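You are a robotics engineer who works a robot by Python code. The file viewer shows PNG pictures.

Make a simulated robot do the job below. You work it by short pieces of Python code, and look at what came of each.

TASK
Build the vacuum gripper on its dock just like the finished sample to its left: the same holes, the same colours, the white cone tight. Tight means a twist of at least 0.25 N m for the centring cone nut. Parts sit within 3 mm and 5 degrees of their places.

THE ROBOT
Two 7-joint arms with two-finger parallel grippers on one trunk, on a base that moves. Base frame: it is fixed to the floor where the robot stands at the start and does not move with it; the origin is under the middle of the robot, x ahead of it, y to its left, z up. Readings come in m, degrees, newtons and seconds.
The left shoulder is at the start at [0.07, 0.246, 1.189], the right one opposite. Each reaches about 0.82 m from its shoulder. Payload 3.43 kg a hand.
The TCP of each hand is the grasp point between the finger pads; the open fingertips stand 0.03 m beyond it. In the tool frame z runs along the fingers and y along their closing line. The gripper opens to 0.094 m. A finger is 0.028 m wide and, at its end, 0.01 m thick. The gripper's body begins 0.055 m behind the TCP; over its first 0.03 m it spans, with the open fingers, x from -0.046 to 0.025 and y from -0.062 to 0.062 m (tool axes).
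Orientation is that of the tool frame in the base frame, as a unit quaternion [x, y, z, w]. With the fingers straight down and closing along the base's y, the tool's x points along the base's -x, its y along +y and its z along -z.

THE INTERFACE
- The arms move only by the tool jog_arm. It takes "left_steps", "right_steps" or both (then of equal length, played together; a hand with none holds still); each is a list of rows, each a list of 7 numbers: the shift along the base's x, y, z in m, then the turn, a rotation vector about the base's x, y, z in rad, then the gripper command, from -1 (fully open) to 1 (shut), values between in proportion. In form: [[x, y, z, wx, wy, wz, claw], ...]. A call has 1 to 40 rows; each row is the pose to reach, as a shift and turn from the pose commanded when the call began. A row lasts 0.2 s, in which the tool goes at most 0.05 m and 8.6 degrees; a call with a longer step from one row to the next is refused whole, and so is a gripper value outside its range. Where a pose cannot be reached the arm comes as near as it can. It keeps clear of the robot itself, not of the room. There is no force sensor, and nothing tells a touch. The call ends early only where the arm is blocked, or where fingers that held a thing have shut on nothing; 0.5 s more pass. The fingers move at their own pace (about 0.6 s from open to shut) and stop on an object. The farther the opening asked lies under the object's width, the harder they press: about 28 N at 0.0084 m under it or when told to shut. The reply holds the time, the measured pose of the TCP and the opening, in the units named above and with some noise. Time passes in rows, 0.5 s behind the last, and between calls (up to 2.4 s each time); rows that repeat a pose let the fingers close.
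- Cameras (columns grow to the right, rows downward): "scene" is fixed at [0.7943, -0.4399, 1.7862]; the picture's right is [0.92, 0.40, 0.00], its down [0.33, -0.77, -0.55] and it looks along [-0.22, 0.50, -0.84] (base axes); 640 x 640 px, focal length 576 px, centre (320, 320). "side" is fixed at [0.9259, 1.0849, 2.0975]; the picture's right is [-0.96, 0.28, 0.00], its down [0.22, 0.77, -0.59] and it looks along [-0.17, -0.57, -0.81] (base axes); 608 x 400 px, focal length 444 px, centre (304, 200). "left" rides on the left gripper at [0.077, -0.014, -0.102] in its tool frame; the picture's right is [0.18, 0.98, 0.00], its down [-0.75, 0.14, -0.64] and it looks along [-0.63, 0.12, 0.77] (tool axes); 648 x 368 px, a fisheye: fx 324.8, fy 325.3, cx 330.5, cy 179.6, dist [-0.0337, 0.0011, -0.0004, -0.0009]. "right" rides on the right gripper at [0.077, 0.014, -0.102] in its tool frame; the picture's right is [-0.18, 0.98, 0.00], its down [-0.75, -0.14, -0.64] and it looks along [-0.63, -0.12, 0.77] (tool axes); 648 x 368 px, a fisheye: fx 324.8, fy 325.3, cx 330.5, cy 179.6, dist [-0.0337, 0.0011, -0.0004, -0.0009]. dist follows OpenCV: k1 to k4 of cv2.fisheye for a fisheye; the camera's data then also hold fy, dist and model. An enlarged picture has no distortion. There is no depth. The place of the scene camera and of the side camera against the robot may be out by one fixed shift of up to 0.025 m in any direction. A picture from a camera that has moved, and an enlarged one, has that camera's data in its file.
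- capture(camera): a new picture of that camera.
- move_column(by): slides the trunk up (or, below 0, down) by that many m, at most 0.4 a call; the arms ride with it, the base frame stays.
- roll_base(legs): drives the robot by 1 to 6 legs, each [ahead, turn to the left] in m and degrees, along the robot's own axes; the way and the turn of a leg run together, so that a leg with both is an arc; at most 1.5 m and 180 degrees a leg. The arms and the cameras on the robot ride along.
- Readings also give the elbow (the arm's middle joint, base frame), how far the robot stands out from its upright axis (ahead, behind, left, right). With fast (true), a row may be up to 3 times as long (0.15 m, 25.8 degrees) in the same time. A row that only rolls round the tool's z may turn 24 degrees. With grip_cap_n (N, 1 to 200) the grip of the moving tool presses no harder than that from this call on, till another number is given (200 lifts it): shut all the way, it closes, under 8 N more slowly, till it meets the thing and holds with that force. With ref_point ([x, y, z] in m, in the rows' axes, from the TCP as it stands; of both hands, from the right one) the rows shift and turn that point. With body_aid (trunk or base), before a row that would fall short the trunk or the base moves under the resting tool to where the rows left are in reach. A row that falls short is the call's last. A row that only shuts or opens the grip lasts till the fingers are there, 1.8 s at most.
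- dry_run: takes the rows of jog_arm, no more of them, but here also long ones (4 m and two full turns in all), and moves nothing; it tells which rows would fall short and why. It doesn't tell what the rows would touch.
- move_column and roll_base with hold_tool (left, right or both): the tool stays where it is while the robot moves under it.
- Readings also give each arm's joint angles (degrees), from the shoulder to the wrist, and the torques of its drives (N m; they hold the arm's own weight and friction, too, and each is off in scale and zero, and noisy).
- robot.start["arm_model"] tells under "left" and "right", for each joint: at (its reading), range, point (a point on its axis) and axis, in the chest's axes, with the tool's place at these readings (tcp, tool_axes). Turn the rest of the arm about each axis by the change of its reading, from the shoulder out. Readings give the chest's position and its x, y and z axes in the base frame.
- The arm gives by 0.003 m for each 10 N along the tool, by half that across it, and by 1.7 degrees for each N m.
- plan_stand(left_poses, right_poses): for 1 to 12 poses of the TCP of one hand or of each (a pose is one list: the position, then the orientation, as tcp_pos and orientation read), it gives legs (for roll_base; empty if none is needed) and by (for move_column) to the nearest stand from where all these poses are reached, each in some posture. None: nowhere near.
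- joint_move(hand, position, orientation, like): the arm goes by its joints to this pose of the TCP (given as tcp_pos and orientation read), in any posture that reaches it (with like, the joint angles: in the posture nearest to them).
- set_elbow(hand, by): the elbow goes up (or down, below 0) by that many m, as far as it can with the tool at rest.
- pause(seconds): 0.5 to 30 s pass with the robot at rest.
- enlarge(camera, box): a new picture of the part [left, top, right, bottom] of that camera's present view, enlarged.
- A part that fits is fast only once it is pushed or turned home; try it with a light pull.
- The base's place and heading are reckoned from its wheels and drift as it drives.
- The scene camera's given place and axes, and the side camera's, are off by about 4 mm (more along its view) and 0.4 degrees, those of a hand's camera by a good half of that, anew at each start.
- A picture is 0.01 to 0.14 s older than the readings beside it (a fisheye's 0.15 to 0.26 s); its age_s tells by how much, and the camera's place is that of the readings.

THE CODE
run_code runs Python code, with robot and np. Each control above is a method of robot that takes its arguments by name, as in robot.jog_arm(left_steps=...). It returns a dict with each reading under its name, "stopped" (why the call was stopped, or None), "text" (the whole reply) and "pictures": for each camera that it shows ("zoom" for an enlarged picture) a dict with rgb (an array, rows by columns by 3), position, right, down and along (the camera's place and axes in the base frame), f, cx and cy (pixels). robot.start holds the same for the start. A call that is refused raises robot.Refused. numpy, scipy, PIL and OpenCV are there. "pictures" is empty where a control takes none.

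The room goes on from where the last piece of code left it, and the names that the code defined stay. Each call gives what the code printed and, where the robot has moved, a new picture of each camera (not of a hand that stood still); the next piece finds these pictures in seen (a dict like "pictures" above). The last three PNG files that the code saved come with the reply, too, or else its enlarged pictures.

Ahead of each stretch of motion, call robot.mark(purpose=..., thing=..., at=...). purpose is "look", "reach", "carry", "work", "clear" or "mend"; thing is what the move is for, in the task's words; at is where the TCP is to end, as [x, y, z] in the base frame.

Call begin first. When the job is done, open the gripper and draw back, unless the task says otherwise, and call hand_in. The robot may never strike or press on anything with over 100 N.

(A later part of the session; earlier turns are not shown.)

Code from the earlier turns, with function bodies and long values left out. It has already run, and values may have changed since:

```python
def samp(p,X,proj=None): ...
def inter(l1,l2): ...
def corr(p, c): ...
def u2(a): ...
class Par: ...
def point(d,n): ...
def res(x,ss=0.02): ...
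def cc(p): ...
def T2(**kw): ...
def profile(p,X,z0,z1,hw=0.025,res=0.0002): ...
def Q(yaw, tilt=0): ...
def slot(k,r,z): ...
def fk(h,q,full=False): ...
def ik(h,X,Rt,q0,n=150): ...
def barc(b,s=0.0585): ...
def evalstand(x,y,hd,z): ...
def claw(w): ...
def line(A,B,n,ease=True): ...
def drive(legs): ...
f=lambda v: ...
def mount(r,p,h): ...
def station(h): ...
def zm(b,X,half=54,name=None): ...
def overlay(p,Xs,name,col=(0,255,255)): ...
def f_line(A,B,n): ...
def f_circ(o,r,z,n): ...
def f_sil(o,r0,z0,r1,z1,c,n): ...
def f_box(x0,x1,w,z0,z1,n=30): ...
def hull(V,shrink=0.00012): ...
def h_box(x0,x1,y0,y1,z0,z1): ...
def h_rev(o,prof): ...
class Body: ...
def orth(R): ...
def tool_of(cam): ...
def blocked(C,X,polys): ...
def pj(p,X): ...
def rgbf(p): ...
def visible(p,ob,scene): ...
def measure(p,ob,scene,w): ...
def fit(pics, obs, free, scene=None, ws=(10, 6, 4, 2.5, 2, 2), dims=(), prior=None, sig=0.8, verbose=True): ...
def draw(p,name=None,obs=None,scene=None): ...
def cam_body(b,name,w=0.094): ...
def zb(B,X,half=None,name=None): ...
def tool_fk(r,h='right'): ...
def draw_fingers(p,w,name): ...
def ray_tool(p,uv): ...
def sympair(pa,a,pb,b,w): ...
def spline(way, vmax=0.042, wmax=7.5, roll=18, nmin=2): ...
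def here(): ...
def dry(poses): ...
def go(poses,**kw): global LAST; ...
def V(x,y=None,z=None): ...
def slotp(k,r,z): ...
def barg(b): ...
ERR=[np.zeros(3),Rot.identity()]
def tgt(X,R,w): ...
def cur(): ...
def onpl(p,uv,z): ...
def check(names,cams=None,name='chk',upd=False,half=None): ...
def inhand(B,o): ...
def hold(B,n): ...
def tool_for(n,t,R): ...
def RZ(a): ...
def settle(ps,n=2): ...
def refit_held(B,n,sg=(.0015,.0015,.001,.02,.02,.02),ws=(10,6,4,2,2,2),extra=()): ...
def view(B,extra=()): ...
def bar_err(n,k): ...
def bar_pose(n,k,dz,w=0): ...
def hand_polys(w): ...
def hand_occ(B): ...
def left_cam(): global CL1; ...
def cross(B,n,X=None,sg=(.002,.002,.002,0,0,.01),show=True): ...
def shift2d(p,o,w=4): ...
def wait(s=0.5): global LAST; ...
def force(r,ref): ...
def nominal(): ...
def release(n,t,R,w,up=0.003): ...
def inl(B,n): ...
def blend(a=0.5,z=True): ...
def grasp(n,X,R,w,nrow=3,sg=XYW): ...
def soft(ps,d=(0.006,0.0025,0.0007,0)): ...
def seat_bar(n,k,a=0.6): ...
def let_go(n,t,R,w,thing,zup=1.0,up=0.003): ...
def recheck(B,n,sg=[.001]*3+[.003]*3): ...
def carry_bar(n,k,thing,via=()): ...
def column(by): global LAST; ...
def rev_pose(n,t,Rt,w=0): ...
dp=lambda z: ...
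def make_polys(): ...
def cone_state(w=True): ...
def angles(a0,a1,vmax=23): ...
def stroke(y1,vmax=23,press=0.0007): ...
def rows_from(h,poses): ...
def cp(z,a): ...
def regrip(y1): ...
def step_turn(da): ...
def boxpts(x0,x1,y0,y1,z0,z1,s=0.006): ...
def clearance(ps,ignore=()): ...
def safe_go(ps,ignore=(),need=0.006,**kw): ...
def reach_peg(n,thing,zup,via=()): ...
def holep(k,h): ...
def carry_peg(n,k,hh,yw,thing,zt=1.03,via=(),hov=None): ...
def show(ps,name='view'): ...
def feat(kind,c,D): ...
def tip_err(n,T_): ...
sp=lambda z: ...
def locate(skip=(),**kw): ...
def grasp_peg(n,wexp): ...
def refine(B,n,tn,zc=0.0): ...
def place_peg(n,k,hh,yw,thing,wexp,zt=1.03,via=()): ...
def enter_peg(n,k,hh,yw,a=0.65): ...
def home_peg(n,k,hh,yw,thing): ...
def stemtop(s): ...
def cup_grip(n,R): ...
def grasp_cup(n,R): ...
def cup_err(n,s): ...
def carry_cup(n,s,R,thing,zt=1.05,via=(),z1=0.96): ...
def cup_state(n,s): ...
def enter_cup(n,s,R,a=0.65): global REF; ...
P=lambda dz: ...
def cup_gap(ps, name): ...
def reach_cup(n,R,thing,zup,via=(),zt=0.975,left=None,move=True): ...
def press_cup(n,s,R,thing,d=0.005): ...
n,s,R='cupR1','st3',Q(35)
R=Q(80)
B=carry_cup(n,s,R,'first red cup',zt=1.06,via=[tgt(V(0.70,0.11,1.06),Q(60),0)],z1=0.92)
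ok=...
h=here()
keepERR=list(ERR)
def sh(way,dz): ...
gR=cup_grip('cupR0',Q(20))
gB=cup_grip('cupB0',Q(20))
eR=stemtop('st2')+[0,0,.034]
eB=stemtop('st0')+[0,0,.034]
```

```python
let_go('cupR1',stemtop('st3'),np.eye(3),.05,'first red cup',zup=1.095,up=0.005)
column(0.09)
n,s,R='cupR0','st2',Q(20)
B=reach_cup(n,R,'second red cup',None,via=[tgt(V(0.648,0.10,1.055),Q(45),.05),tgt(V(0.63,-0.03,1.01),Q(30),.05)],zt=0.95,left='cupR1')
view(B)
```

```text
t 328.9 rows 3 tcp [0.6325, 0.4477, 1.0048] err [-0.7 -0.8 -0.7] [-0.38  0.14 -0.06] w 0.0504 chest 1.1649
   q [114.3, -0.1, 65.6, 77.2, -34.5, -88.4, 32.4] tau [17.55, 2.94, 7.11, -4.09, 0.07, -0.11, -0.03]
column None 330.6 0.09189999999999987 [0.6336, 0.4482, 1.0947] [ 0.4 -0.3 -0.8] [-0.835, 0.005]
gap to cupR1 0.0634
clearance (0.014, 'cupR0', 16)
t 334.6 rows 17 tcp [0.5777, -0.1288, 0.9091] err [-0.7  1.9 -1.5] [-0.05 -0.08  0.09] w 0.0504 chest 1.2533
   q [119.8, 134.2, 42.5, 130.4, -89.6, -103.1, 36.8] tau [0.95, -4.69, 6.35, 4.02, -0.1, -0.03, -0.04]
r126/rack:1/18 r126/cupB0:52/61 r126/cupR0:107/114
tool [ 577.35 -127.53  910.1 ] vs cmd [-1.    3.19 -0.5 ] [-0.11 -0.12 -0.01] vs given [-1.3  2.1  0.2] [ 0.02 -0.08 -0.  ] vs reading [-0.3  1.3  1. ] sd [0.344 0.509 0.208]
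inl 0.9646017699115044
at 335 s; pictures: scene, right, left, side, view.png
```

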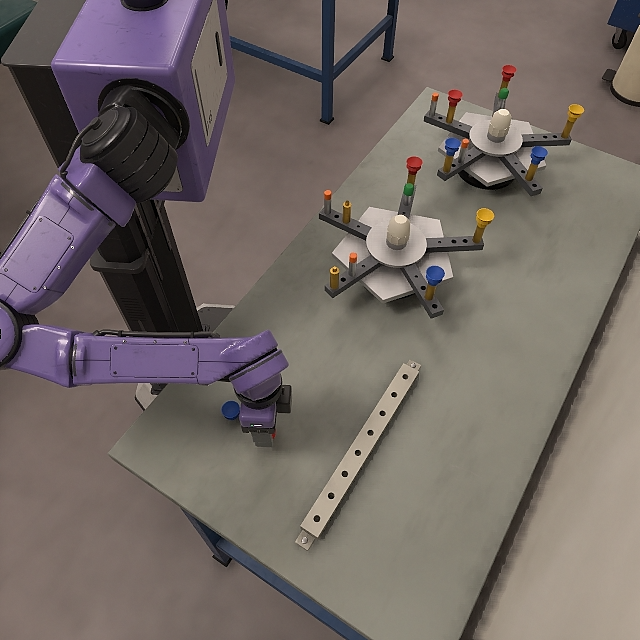

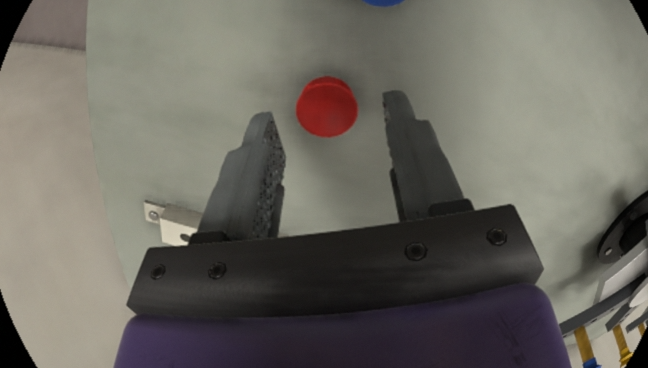

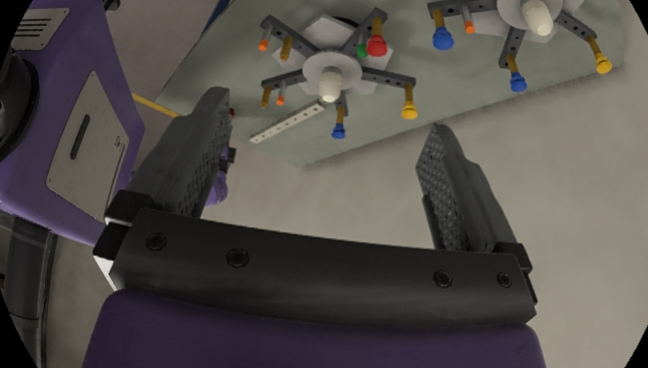

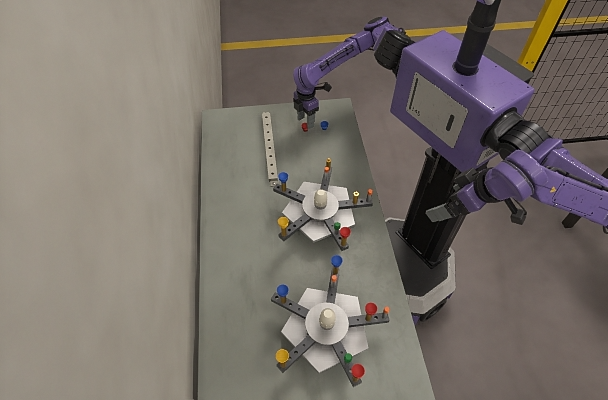

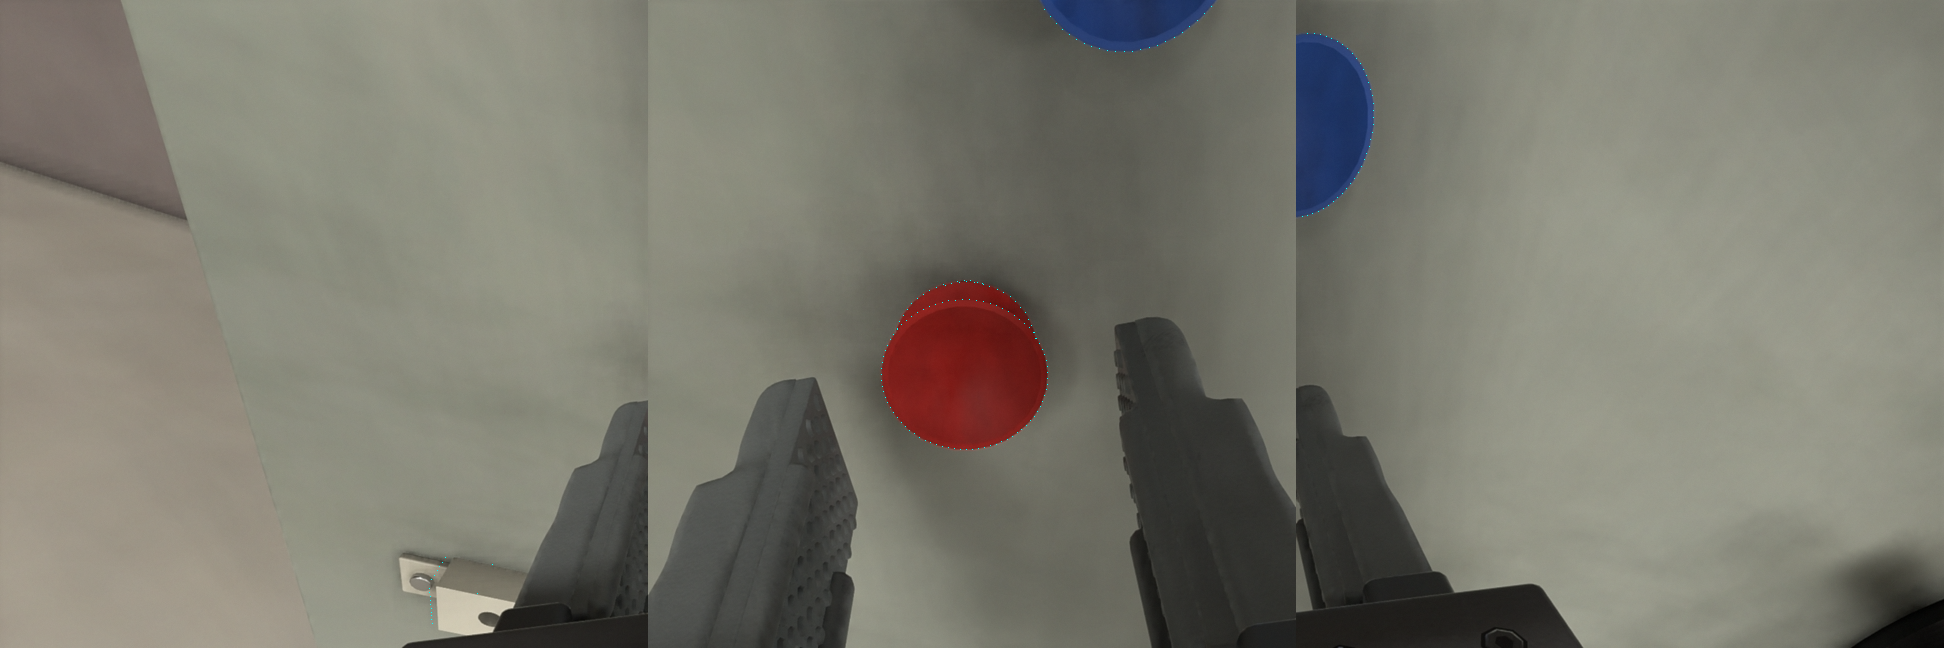

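```python
B=grasp_cup(n,R)
B=carry_cup(n,s,R,'second red cup',zt=1.058,via=[tgt(V(0.63,-0.02,1.01),R,0),tgt(V(0.62,0.11,1.058),R,0)],z1=0.91)
ok=refine(B,n,s); e=cup_err(n,s); print(ok)
```

```text
t 336.6 rows 7 tcp [0.5784, -0.1304, 0.8752] err [-0.   1.1 -0.4] [-0.1  -0.13  0.07] w 0.0301 chest 1.2534
   q [118.9, 131.1, 37.1, 126.1, -95.4, -93.8, 33.9] tau [1.15, -5.04, 6.33, 3.96, -0.01, -0.01, -0.02]
r127/rack:4/5 r127/cupB0:75/75
tool [ 578.54 -129.34  875.91] vs cmd [0.09 2.13 0.31] [-0.02 -0.07  0.1 ] vs given [-1.7  1.3  1.1] [0.14 0.05 0.04] vs reading [0.1 1.1 0.7] sd [0.344 0.452 0.158]
moved [-0.18  0.49  0.  ] in hand (array([ 1.0973,  0.115 , 34.9939]), array([-0.4901, -0.0822, 20.4771])) inl 0.9047619047619048
cupR0: [ 577.48 -129.53  840.7 ] yaw -0.36 lean [ 0.29 -0.42]
clearance (0.0164, 'cupB0', 0)
t 340.6 rows 19 tcp [0.5466, 0.3143, 1.0184] err [0.8 1.8 0.7] [ 0.16  0.13 -0.13] w 0.0301 chest 1.2537
   q [112.5, 22.5, 62.4, 119.8, -58.6, -76.1, 110.0] tau [13.25, 0.98, 7.05, -1.66, -0.07, 0.07, -0.03]
t 341.1 [0.5467, 0.3144, 1.0181] tau [13.86, 1.47, 7.53, -1.26, 0.02, -0.03, -0.02]
r128/b1:139/141 r128/b2:6/9 r128/dock:27/66 r128/disc:66/77 r128/or0:93/133 r128/st0:132/138 r128/b0:30/33 r128/b4:85/93 r128/or1:121/132 r128/st2:92/97 r128/st3:16/19
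tool [ 545.21  313.38 1017.36] vs cmd [-0.56  0.89 -0.32] [ 0.28  0.13 -0.13] vs given [-2.1  0.9  0.4] [ 0.04 -0.01 -0.06] vs reading [-1.5 -1.  -0.7] sd [0.067 0.066 0.077]
inl 0.9642857142857143
cupR0 base vs stem shoulder [ 0.09  0.34 10.58] lean [ 0.07 -0.23]
refined [0.02 0.02 0.08] sd [0.04 0.04 0.07] inl 0.96
cupR0 base vs stem shoulder [ 0.11  0.38 10.67] lean [ 0.18 -0.21]
True
at 341 s; pictures: scene, right, side, view.png, hover.png
```

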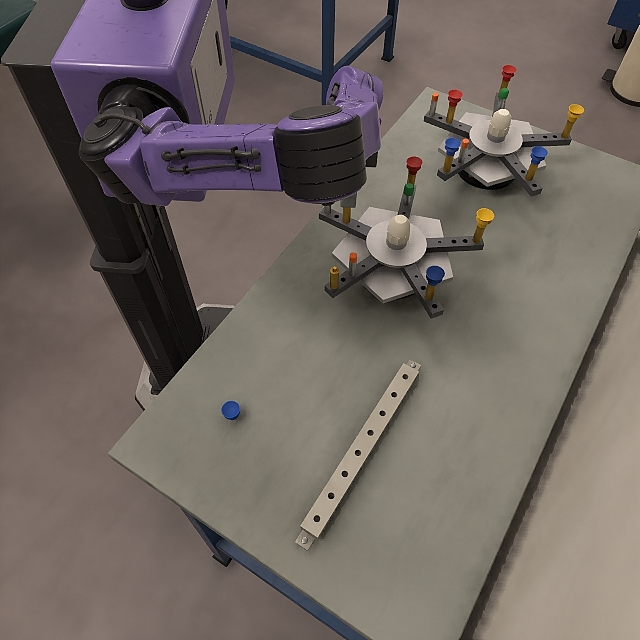

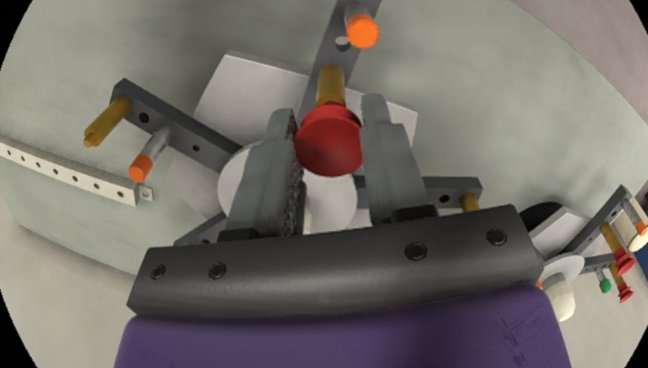

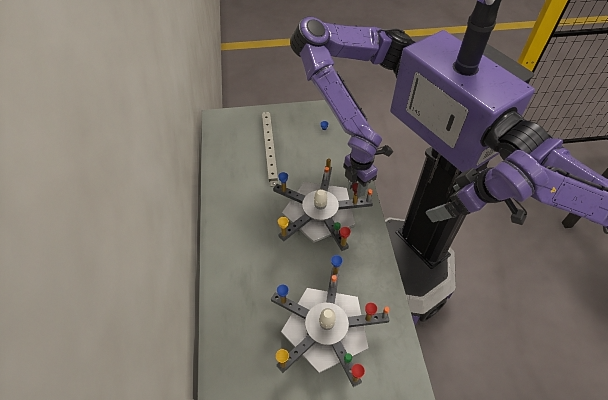

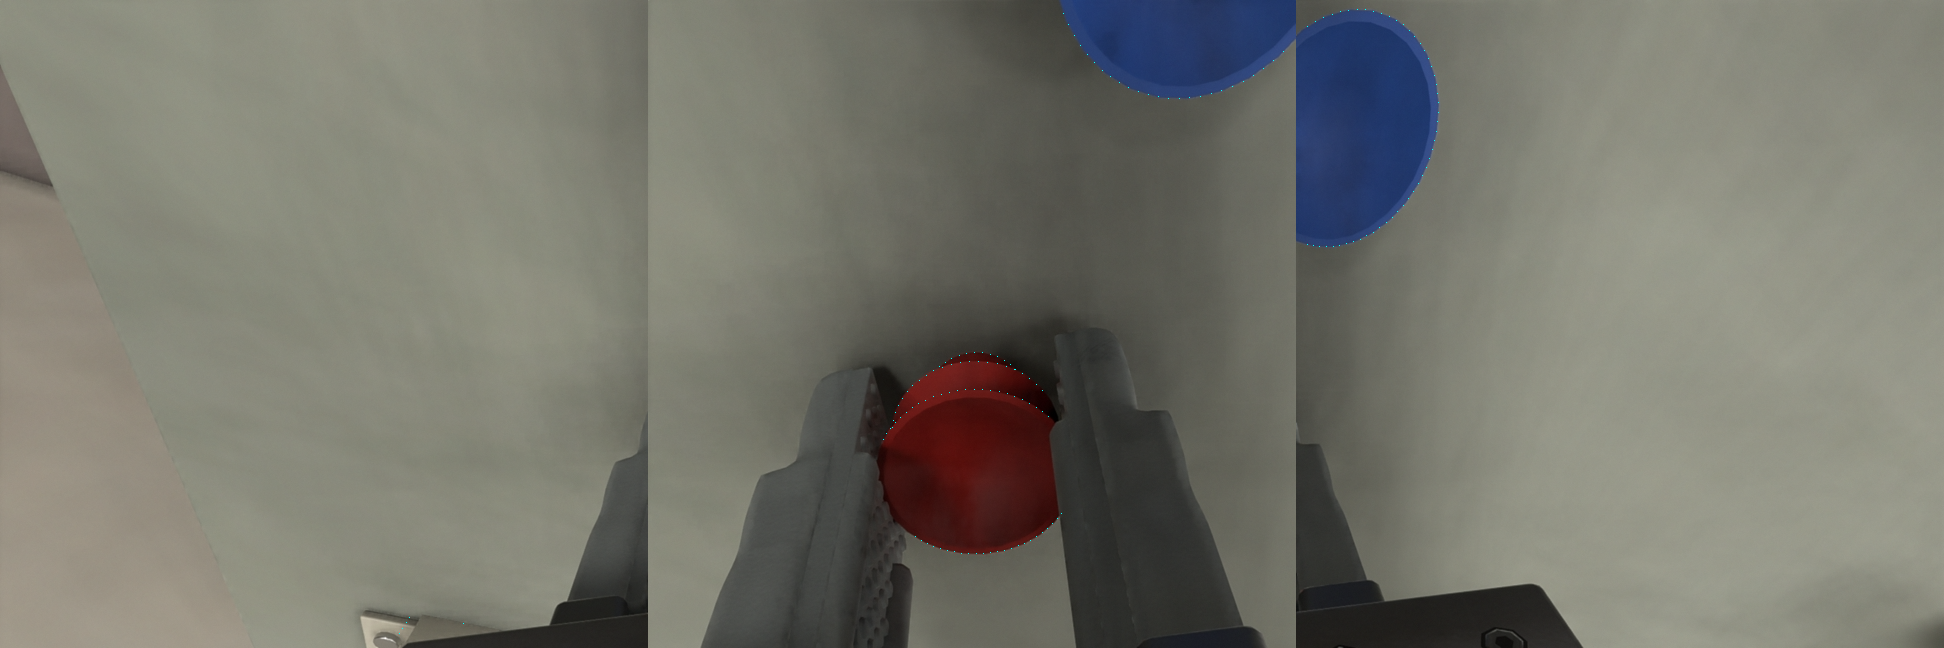

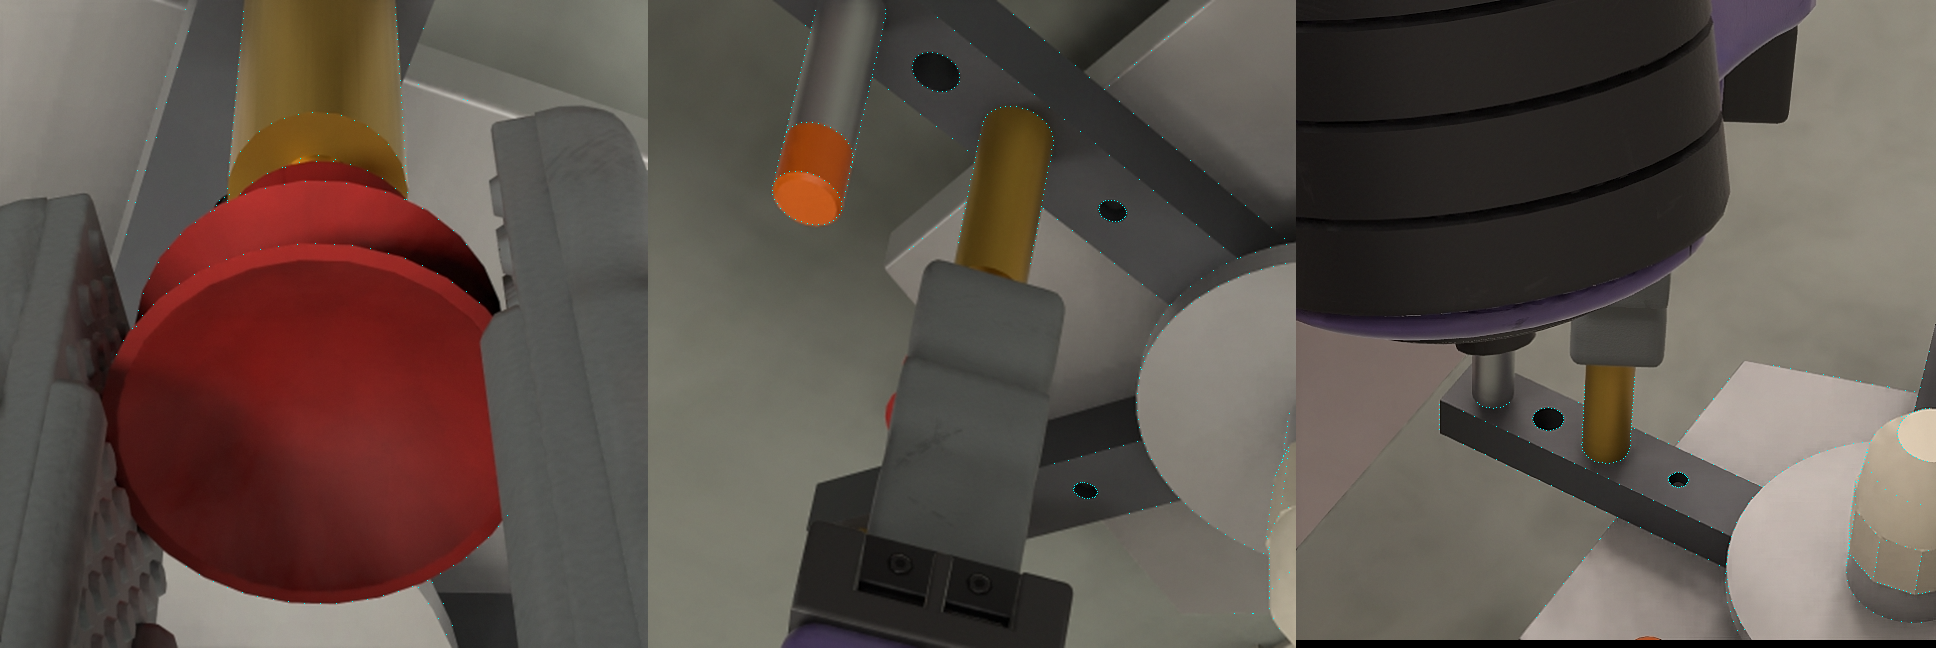

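```python
ok=enter_cup(n,s,R); print(ok)
if ok: ok=press_cup(n,s,R,'second red cup'); print('home',ok)
```

```text
t 342.5 rows 5 tcp [0.5472, 0.3131, 1.0099] err [ 1.6  0.8 -0.5] [-0.14  0.09 -0.37] w 0.0301 chest 1.2537
   q [111.9, 21.6, 61.5, 119.1, -59.5, -75.5, 110.1] tau [13.47, 1.65, 7.1, -1.18, -0.1, 0.06, -0.08]
r129/b1:139/141 r129/b2:7/7 r129/dock:24/67 r129/disc:64/74 r129/or0:92/131 r129/st0:131/138 r129/b0:25/27 r129/b4:78/84 r129/or1:122/132 r129/st2:49/89 r129/st3:15/16
tool [ 545.76  314.13 1010.93] vs cmd [0.15 1.82 0.55] [-0.07  0.07 -0.27] vs given [-2.4  1.6  1.7] [-0.03 -0.14  0.02] vs reading [-1.4  1.   1. ] sd [0.064 0.065 0.079]
cupR0 base vs stem shoulder [0.77 0.83 4.22] lean [-0.03  0.28]
F [ 0.   1.1 -0.4] inl 0.96
False
at 342 s; pictures: scene, right, side, view.png
```

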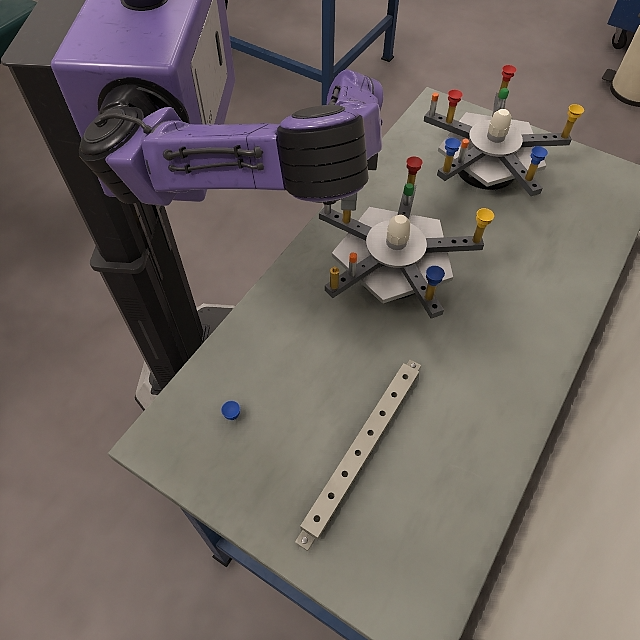

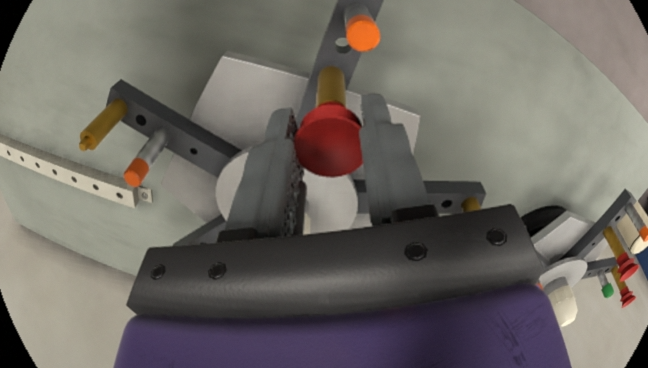

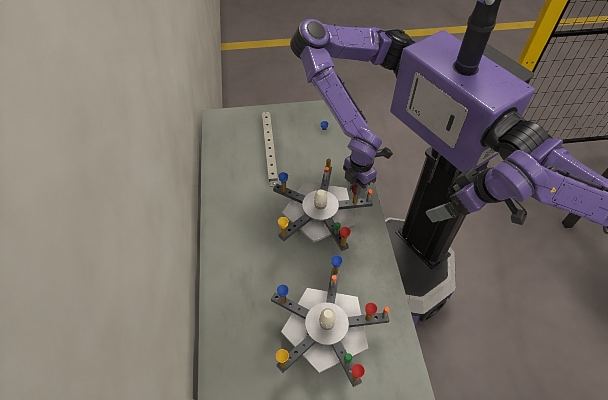

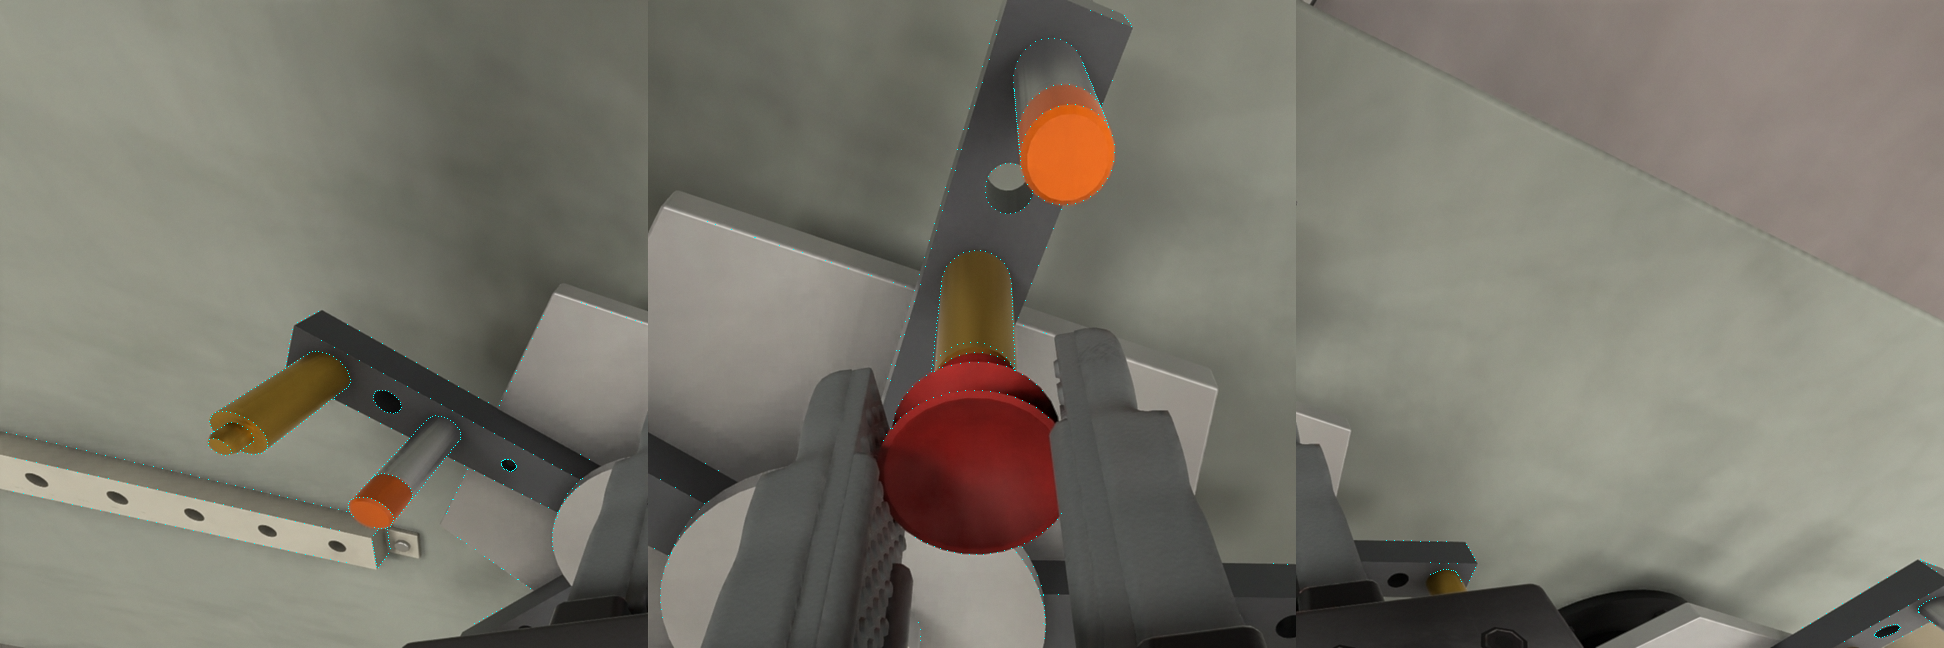

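```python
ERR[0]=ERR[0]+[0.0004,0.0004,0]
ok=press_cup(n,s,R,'second red cup'); print('home',ok)
```

```text
t 343.3 rows 3 tcp [0.5456, 0.313, 1.0068] err [0.4 1.1 4.9] [ 0.14 -0.21 -0.25] w 0.0301 chest 1.2563
   q [111.7, 21.5, 61.1, 119.3, -60.5, -74.8, 110.3] tau [10.09, -0.25, 3.21, 0.15, 0.38, 0.26, 0.02]
r130/b1:138/140 r130/b2:3/3 r130/dock:19/65 r130/disc:60/67 r130/or0:88/130 r130/st0:131/138 r130/b4:83/90 r130/or1:122/132 r130/st2:60/66 r130/b0:18/19 r130/st3:12/12
tool [ 544.86  313.48 1006.82] vs cmd [-0.34  1.57  4.94] [-0.04  0.09 -0.28] vs given [-1.7  3.   0. ] [-0.13  0.21 -0.06] vs reading [-0.7  0.5  0. ] sd [0.062 0.068 0.076]
cupR0 base vs stem shoulder [-0.13  0.2   0.11] lean [-0.01  0.25]
F [ 1.5  1.7 11.4] inl 0.98
home True
at 343 s; pictures: scene, side, view.png
```

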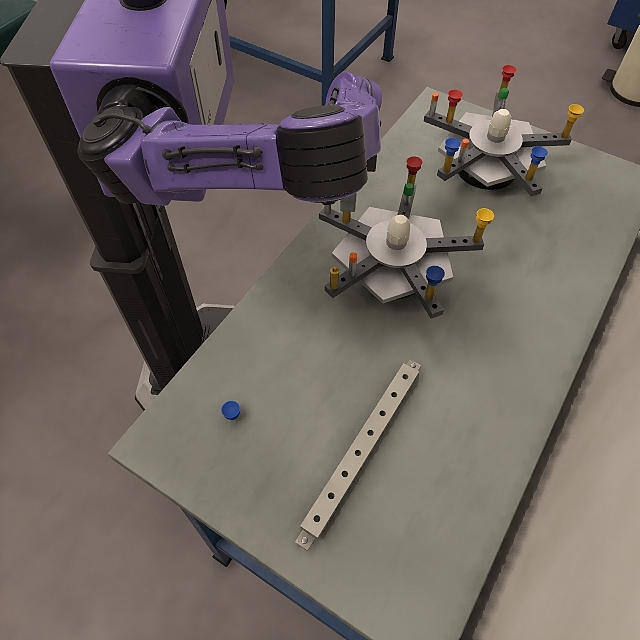

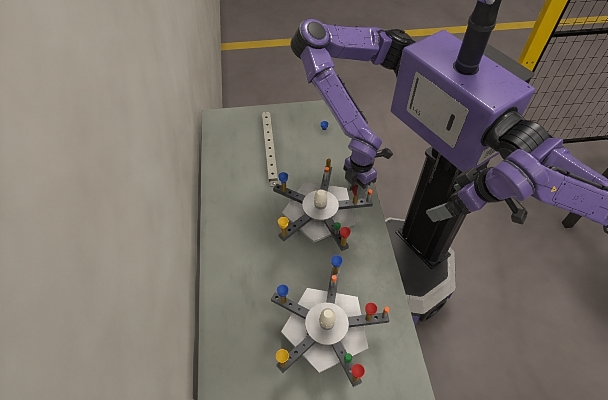

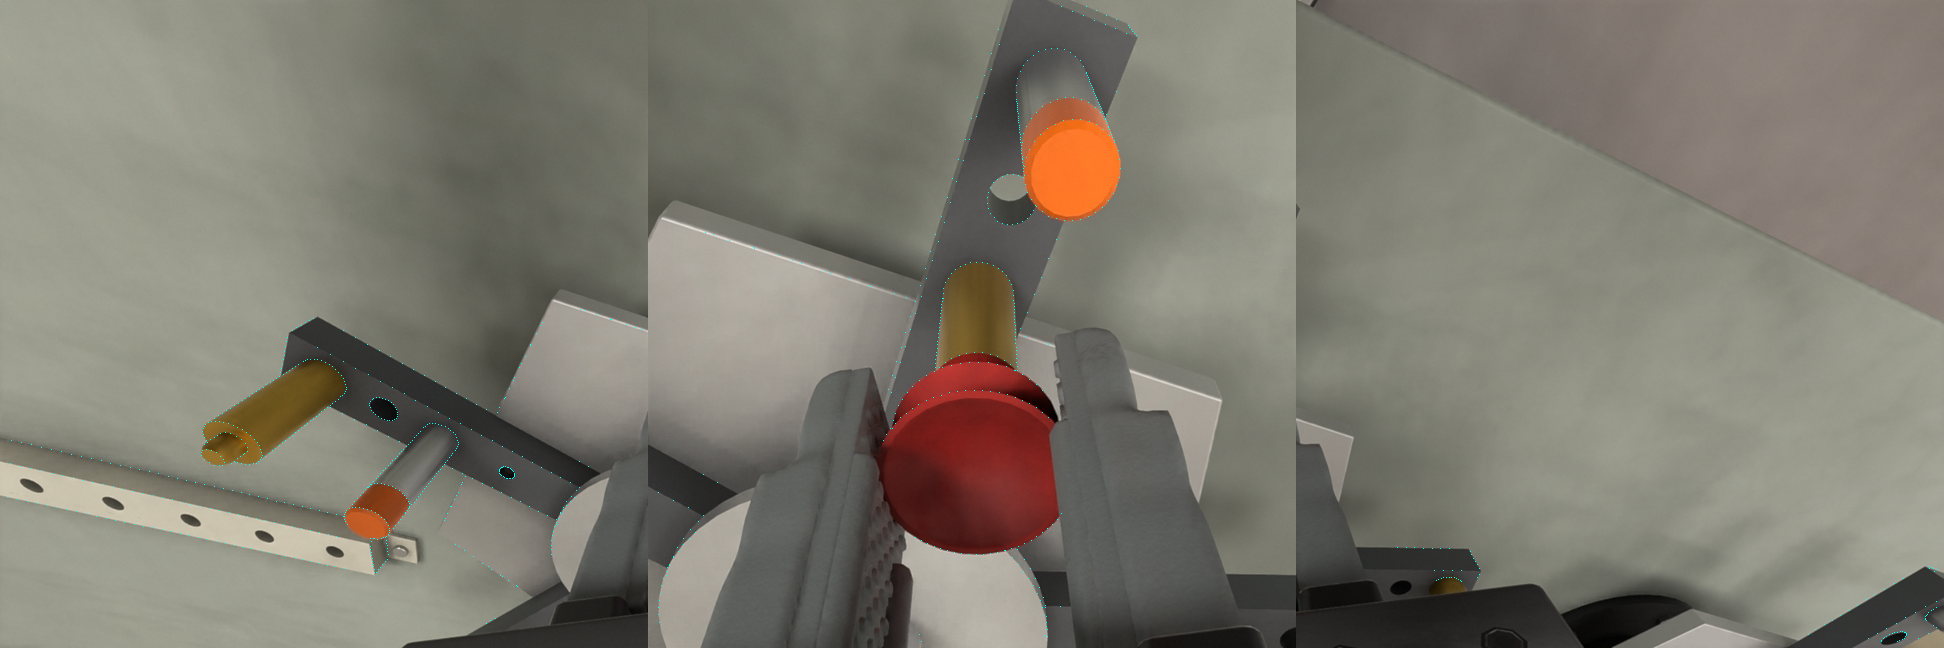

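```python
def pathB(R):
    g=cup_grip('cupB0',R); h=here(); w=.05
    return g,spline([(h[0],h[1],claw(w)),(V(h[0],1.068),h[1],claw(w)),tgt(V(0.615,0.11,1.055),Q(15,-2),w),tgt(V(0.61,-0.03,1.0),Q(10,-3),w),tgt(V(g+[0.016,-0.008,0],.935),R,w),tgt(g+[0,0,.035],R,w)],vmax=0.044,wmax=8.2)
Rb=Q(5,-4)
keepERR=list(ERR); nominal(); g,ps=pathB(Rb)
Rp=Q(50,-4); eB=stemtop('st0')+[0,0,.02]-Rp.apply([0,0,.015])
rest=[tgt(g,Rb,0),tgt(V(g+[0.006,-0.002,0],.905),Rb,0),tgt(V(0.605,-0.04,0.99),Q(25,-4),0),tgt(V(0.61,0.07,1.05),Q(40,-4),0),tgt(V(eB,1.05),Rp,0),tgt(eB,Rp,0)]
d=dry(ps+rest); print(len(ps),d); ERR[:]=keepERR
assert d.startswith('every')
let_go('cupR0',stemtop('st2'),np.eye(3),.05,'second red cup',zup=1.068,up=0.005)
n,s,R='cupB0','st0',Rb
g,ps=pathB(R); dd=cup_gap(ps,'cupR0'); print('gap',dd); assert dd>0.006
robot.mark(purpose='reach',thing='second blue cup',at=list(g))
safe_go(ps,ignore=['cupR0'],need=0.005)
B=locate(); print('inl',inl(B,n)); view(B)
```

```text
16 every row is in reach
t 344.3 rows 3 tcp [0.546, 0.3126, 1.0069] err [0.8 0.7 0. ] [ 0.14 -0.2   0.22] w 0.0499 chest 1.2559
   q [112.0, 21.6, 61.0, 119.6, -60.5, -74.7, 110.0] tau [14.5, 0.54, 7.32, -1.25, 0.08, -0.08, 0.01]
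gap 0.0075223393439419394
clearance (0.0131, 'cupB0', 15)
t 348.1 rows 16 tcp [0.5048, -0.119, 0.909] err [-0.6 -0.6 -1.6] [ 0.12 -0.15  0.22] w 0.0499 chest 1.2555
   q [101.4, 138.0, 48.3, 140.0, -91.9, -95.2, 51.0] tau [-1.64, -1.19, 5.26, 3.96, 0.11, -0.16, 0.04]
r131/cupB0:94/104
tool [ 504.17 -118.59  909.08] vs cmd [-1.26 -0.2  -1.48] [0.07 0.04 0.14] vs given [-1.2  0.8  1. ] [-0.08 -0.05 -0.11] vs reading [-0.6  0.4  0.1] sd [0.524 0.627 0.328]
inl 0.9230769230769231
at 348 s; pictures: scene, right, side, view.png
```

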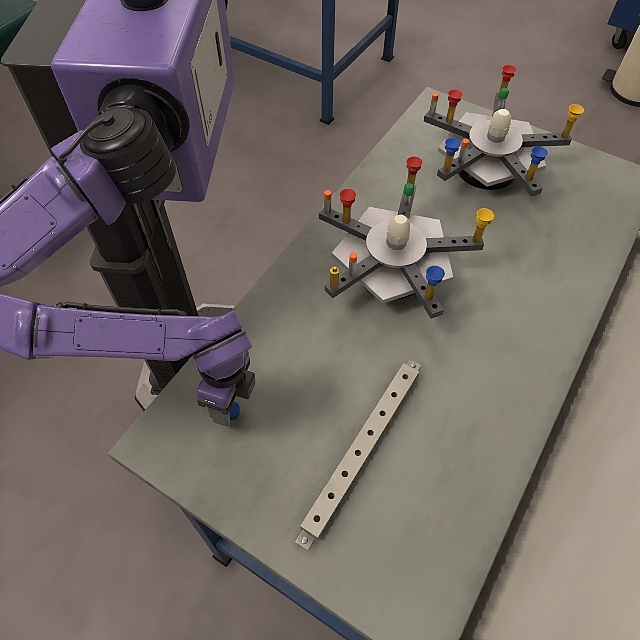

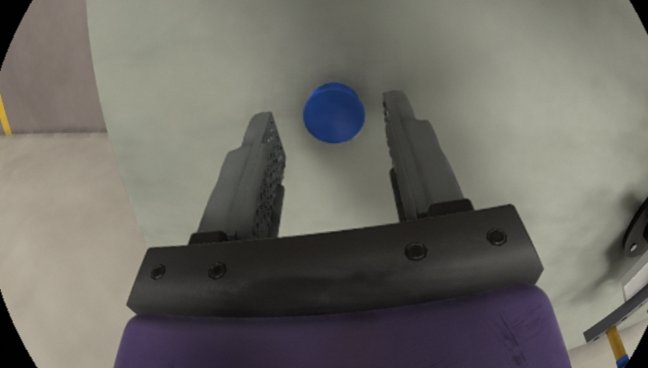

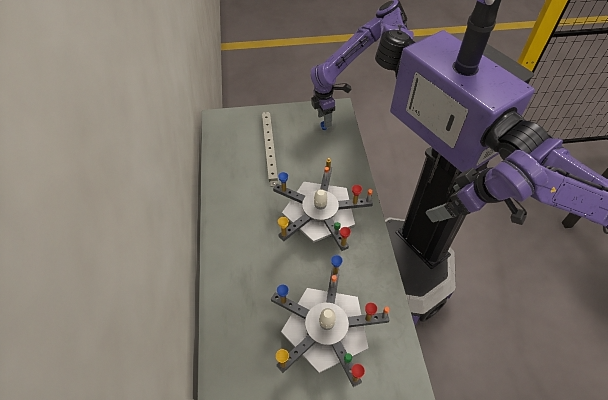

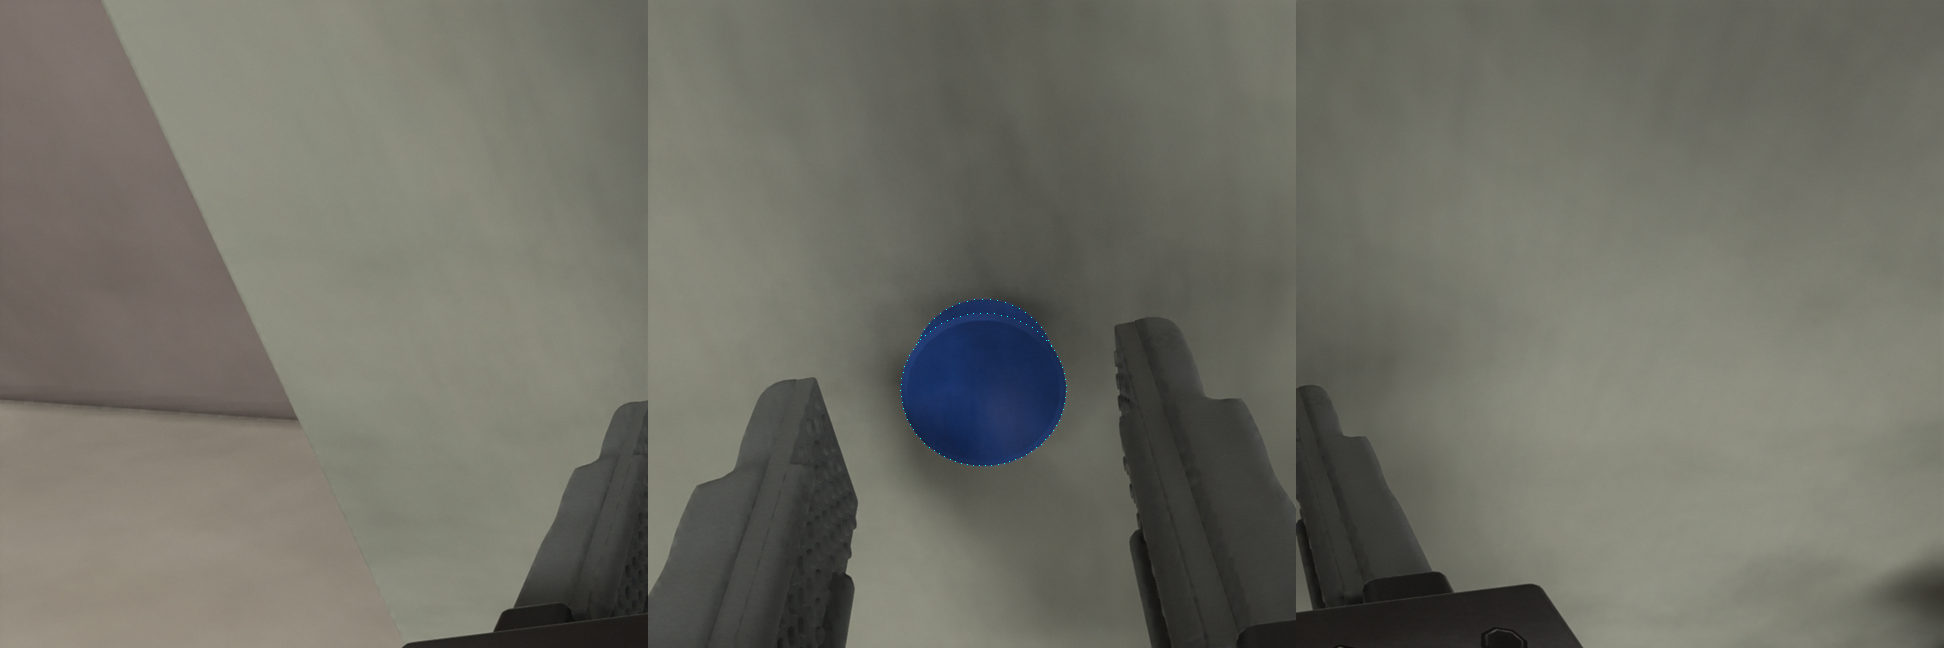

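```python
B=grasp_cup(n,R)
R=Rp
B=carry_cup(n,s,R,'second blue cup',zt=1.048,via=[tgt(V(0.605,-0.04,0.985),Q(25,-4),0),tgt(V(0.61,0.07,1.045),Q(40,-4),0)],z1=0.895)
ok=refine(B,n,s); e=cup_err(n,s); print(ok)
```

```text
t 350.3 rows 7 tcp [0.505, -0.1193, 0.8737] err [-0.6 -1.2 -1.9] [0.23 0.19 0.24] w 0.0304 chest 1.2551
   q [101.0, 133.0, 41.7, 135.2, -98.8, -86.2, 50.1] tau [-1.3, -2.17, 5.34, 3.89, 0.02, -0.07, -0.02]

tool [ 505.23 -118.51  874.77] vs cmd [-0.36 -0.39 -0.8 ] [0.15 0.09 0.14] vs given [-0.6  1.1  0.8] [-0.1  -0.03 -0.06] vs reading [0.2 0.8 1.1] sd [1.5 1.5 1.5]
moved [ 1.06 -1.11  0.  ] in hand (array([-1.6264, -0.5033, 32.3519]), array([0.8062, 4.5315, 5.473 ])) inl 0.926829268292683
cupB0: [ 504.75 -118.89  840.7 ] yaw -0.35 lean [-0.57  0.61]
clearance (0.0212, 'or0', 12)
t 353.7 rows 15 tcp [0.5842, 0.1535, 1.0138] err [ 0.2 -0.8 -0.6] [ 0.02 -0.06 -0.02] w 0.0304 chest 1.2544
   q [106.5, 60.4, 63.1, 133.8, -61.1, -93.8, 67.8] tau [10.76, -1.82, 7.08, -0.03, 0.08, 0.04, -0.02]
t 354.2 [0.5842, 0.1537, 1.0138] tau [11.5, -0.84, 6.83, 0.41, 0.1, -0.04, -0.01]
r133/b1:48/56 r133/dock:13/27 r133/disc:4/4 r133/or0:21/29 r133/st0:83/89 r133/b4:131/131 r133/or1:103/112 r133/st2:50/50
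tool [ 583.63  155.07 1013.98] vs cmd [-0.37  0.78 -0.4 ] [ 0.08  0.08 -0.03] vs given [-1.6  1.   0.3] [ 0.05  0.08 -0.12] vs reading [-0.6  1.4  0.2] sd [0.169 0.11  0.14 ]
inl 0.8658536585365854
cupB0 base vs stem shoulder [ 0.31  0.1  10.5 ] lean [ 0.02 -0.04]
refined [-0.21 -0.27  0.4 ] sd [0.04 0.04 0.05] inl 0.9
cupB0 base vs stem shoulder [ 0.17 -0.14 10.9 ] lean [0.11 0.55]
True
at 354 s; pictures: scene, right, side, view.png, hover.png
```

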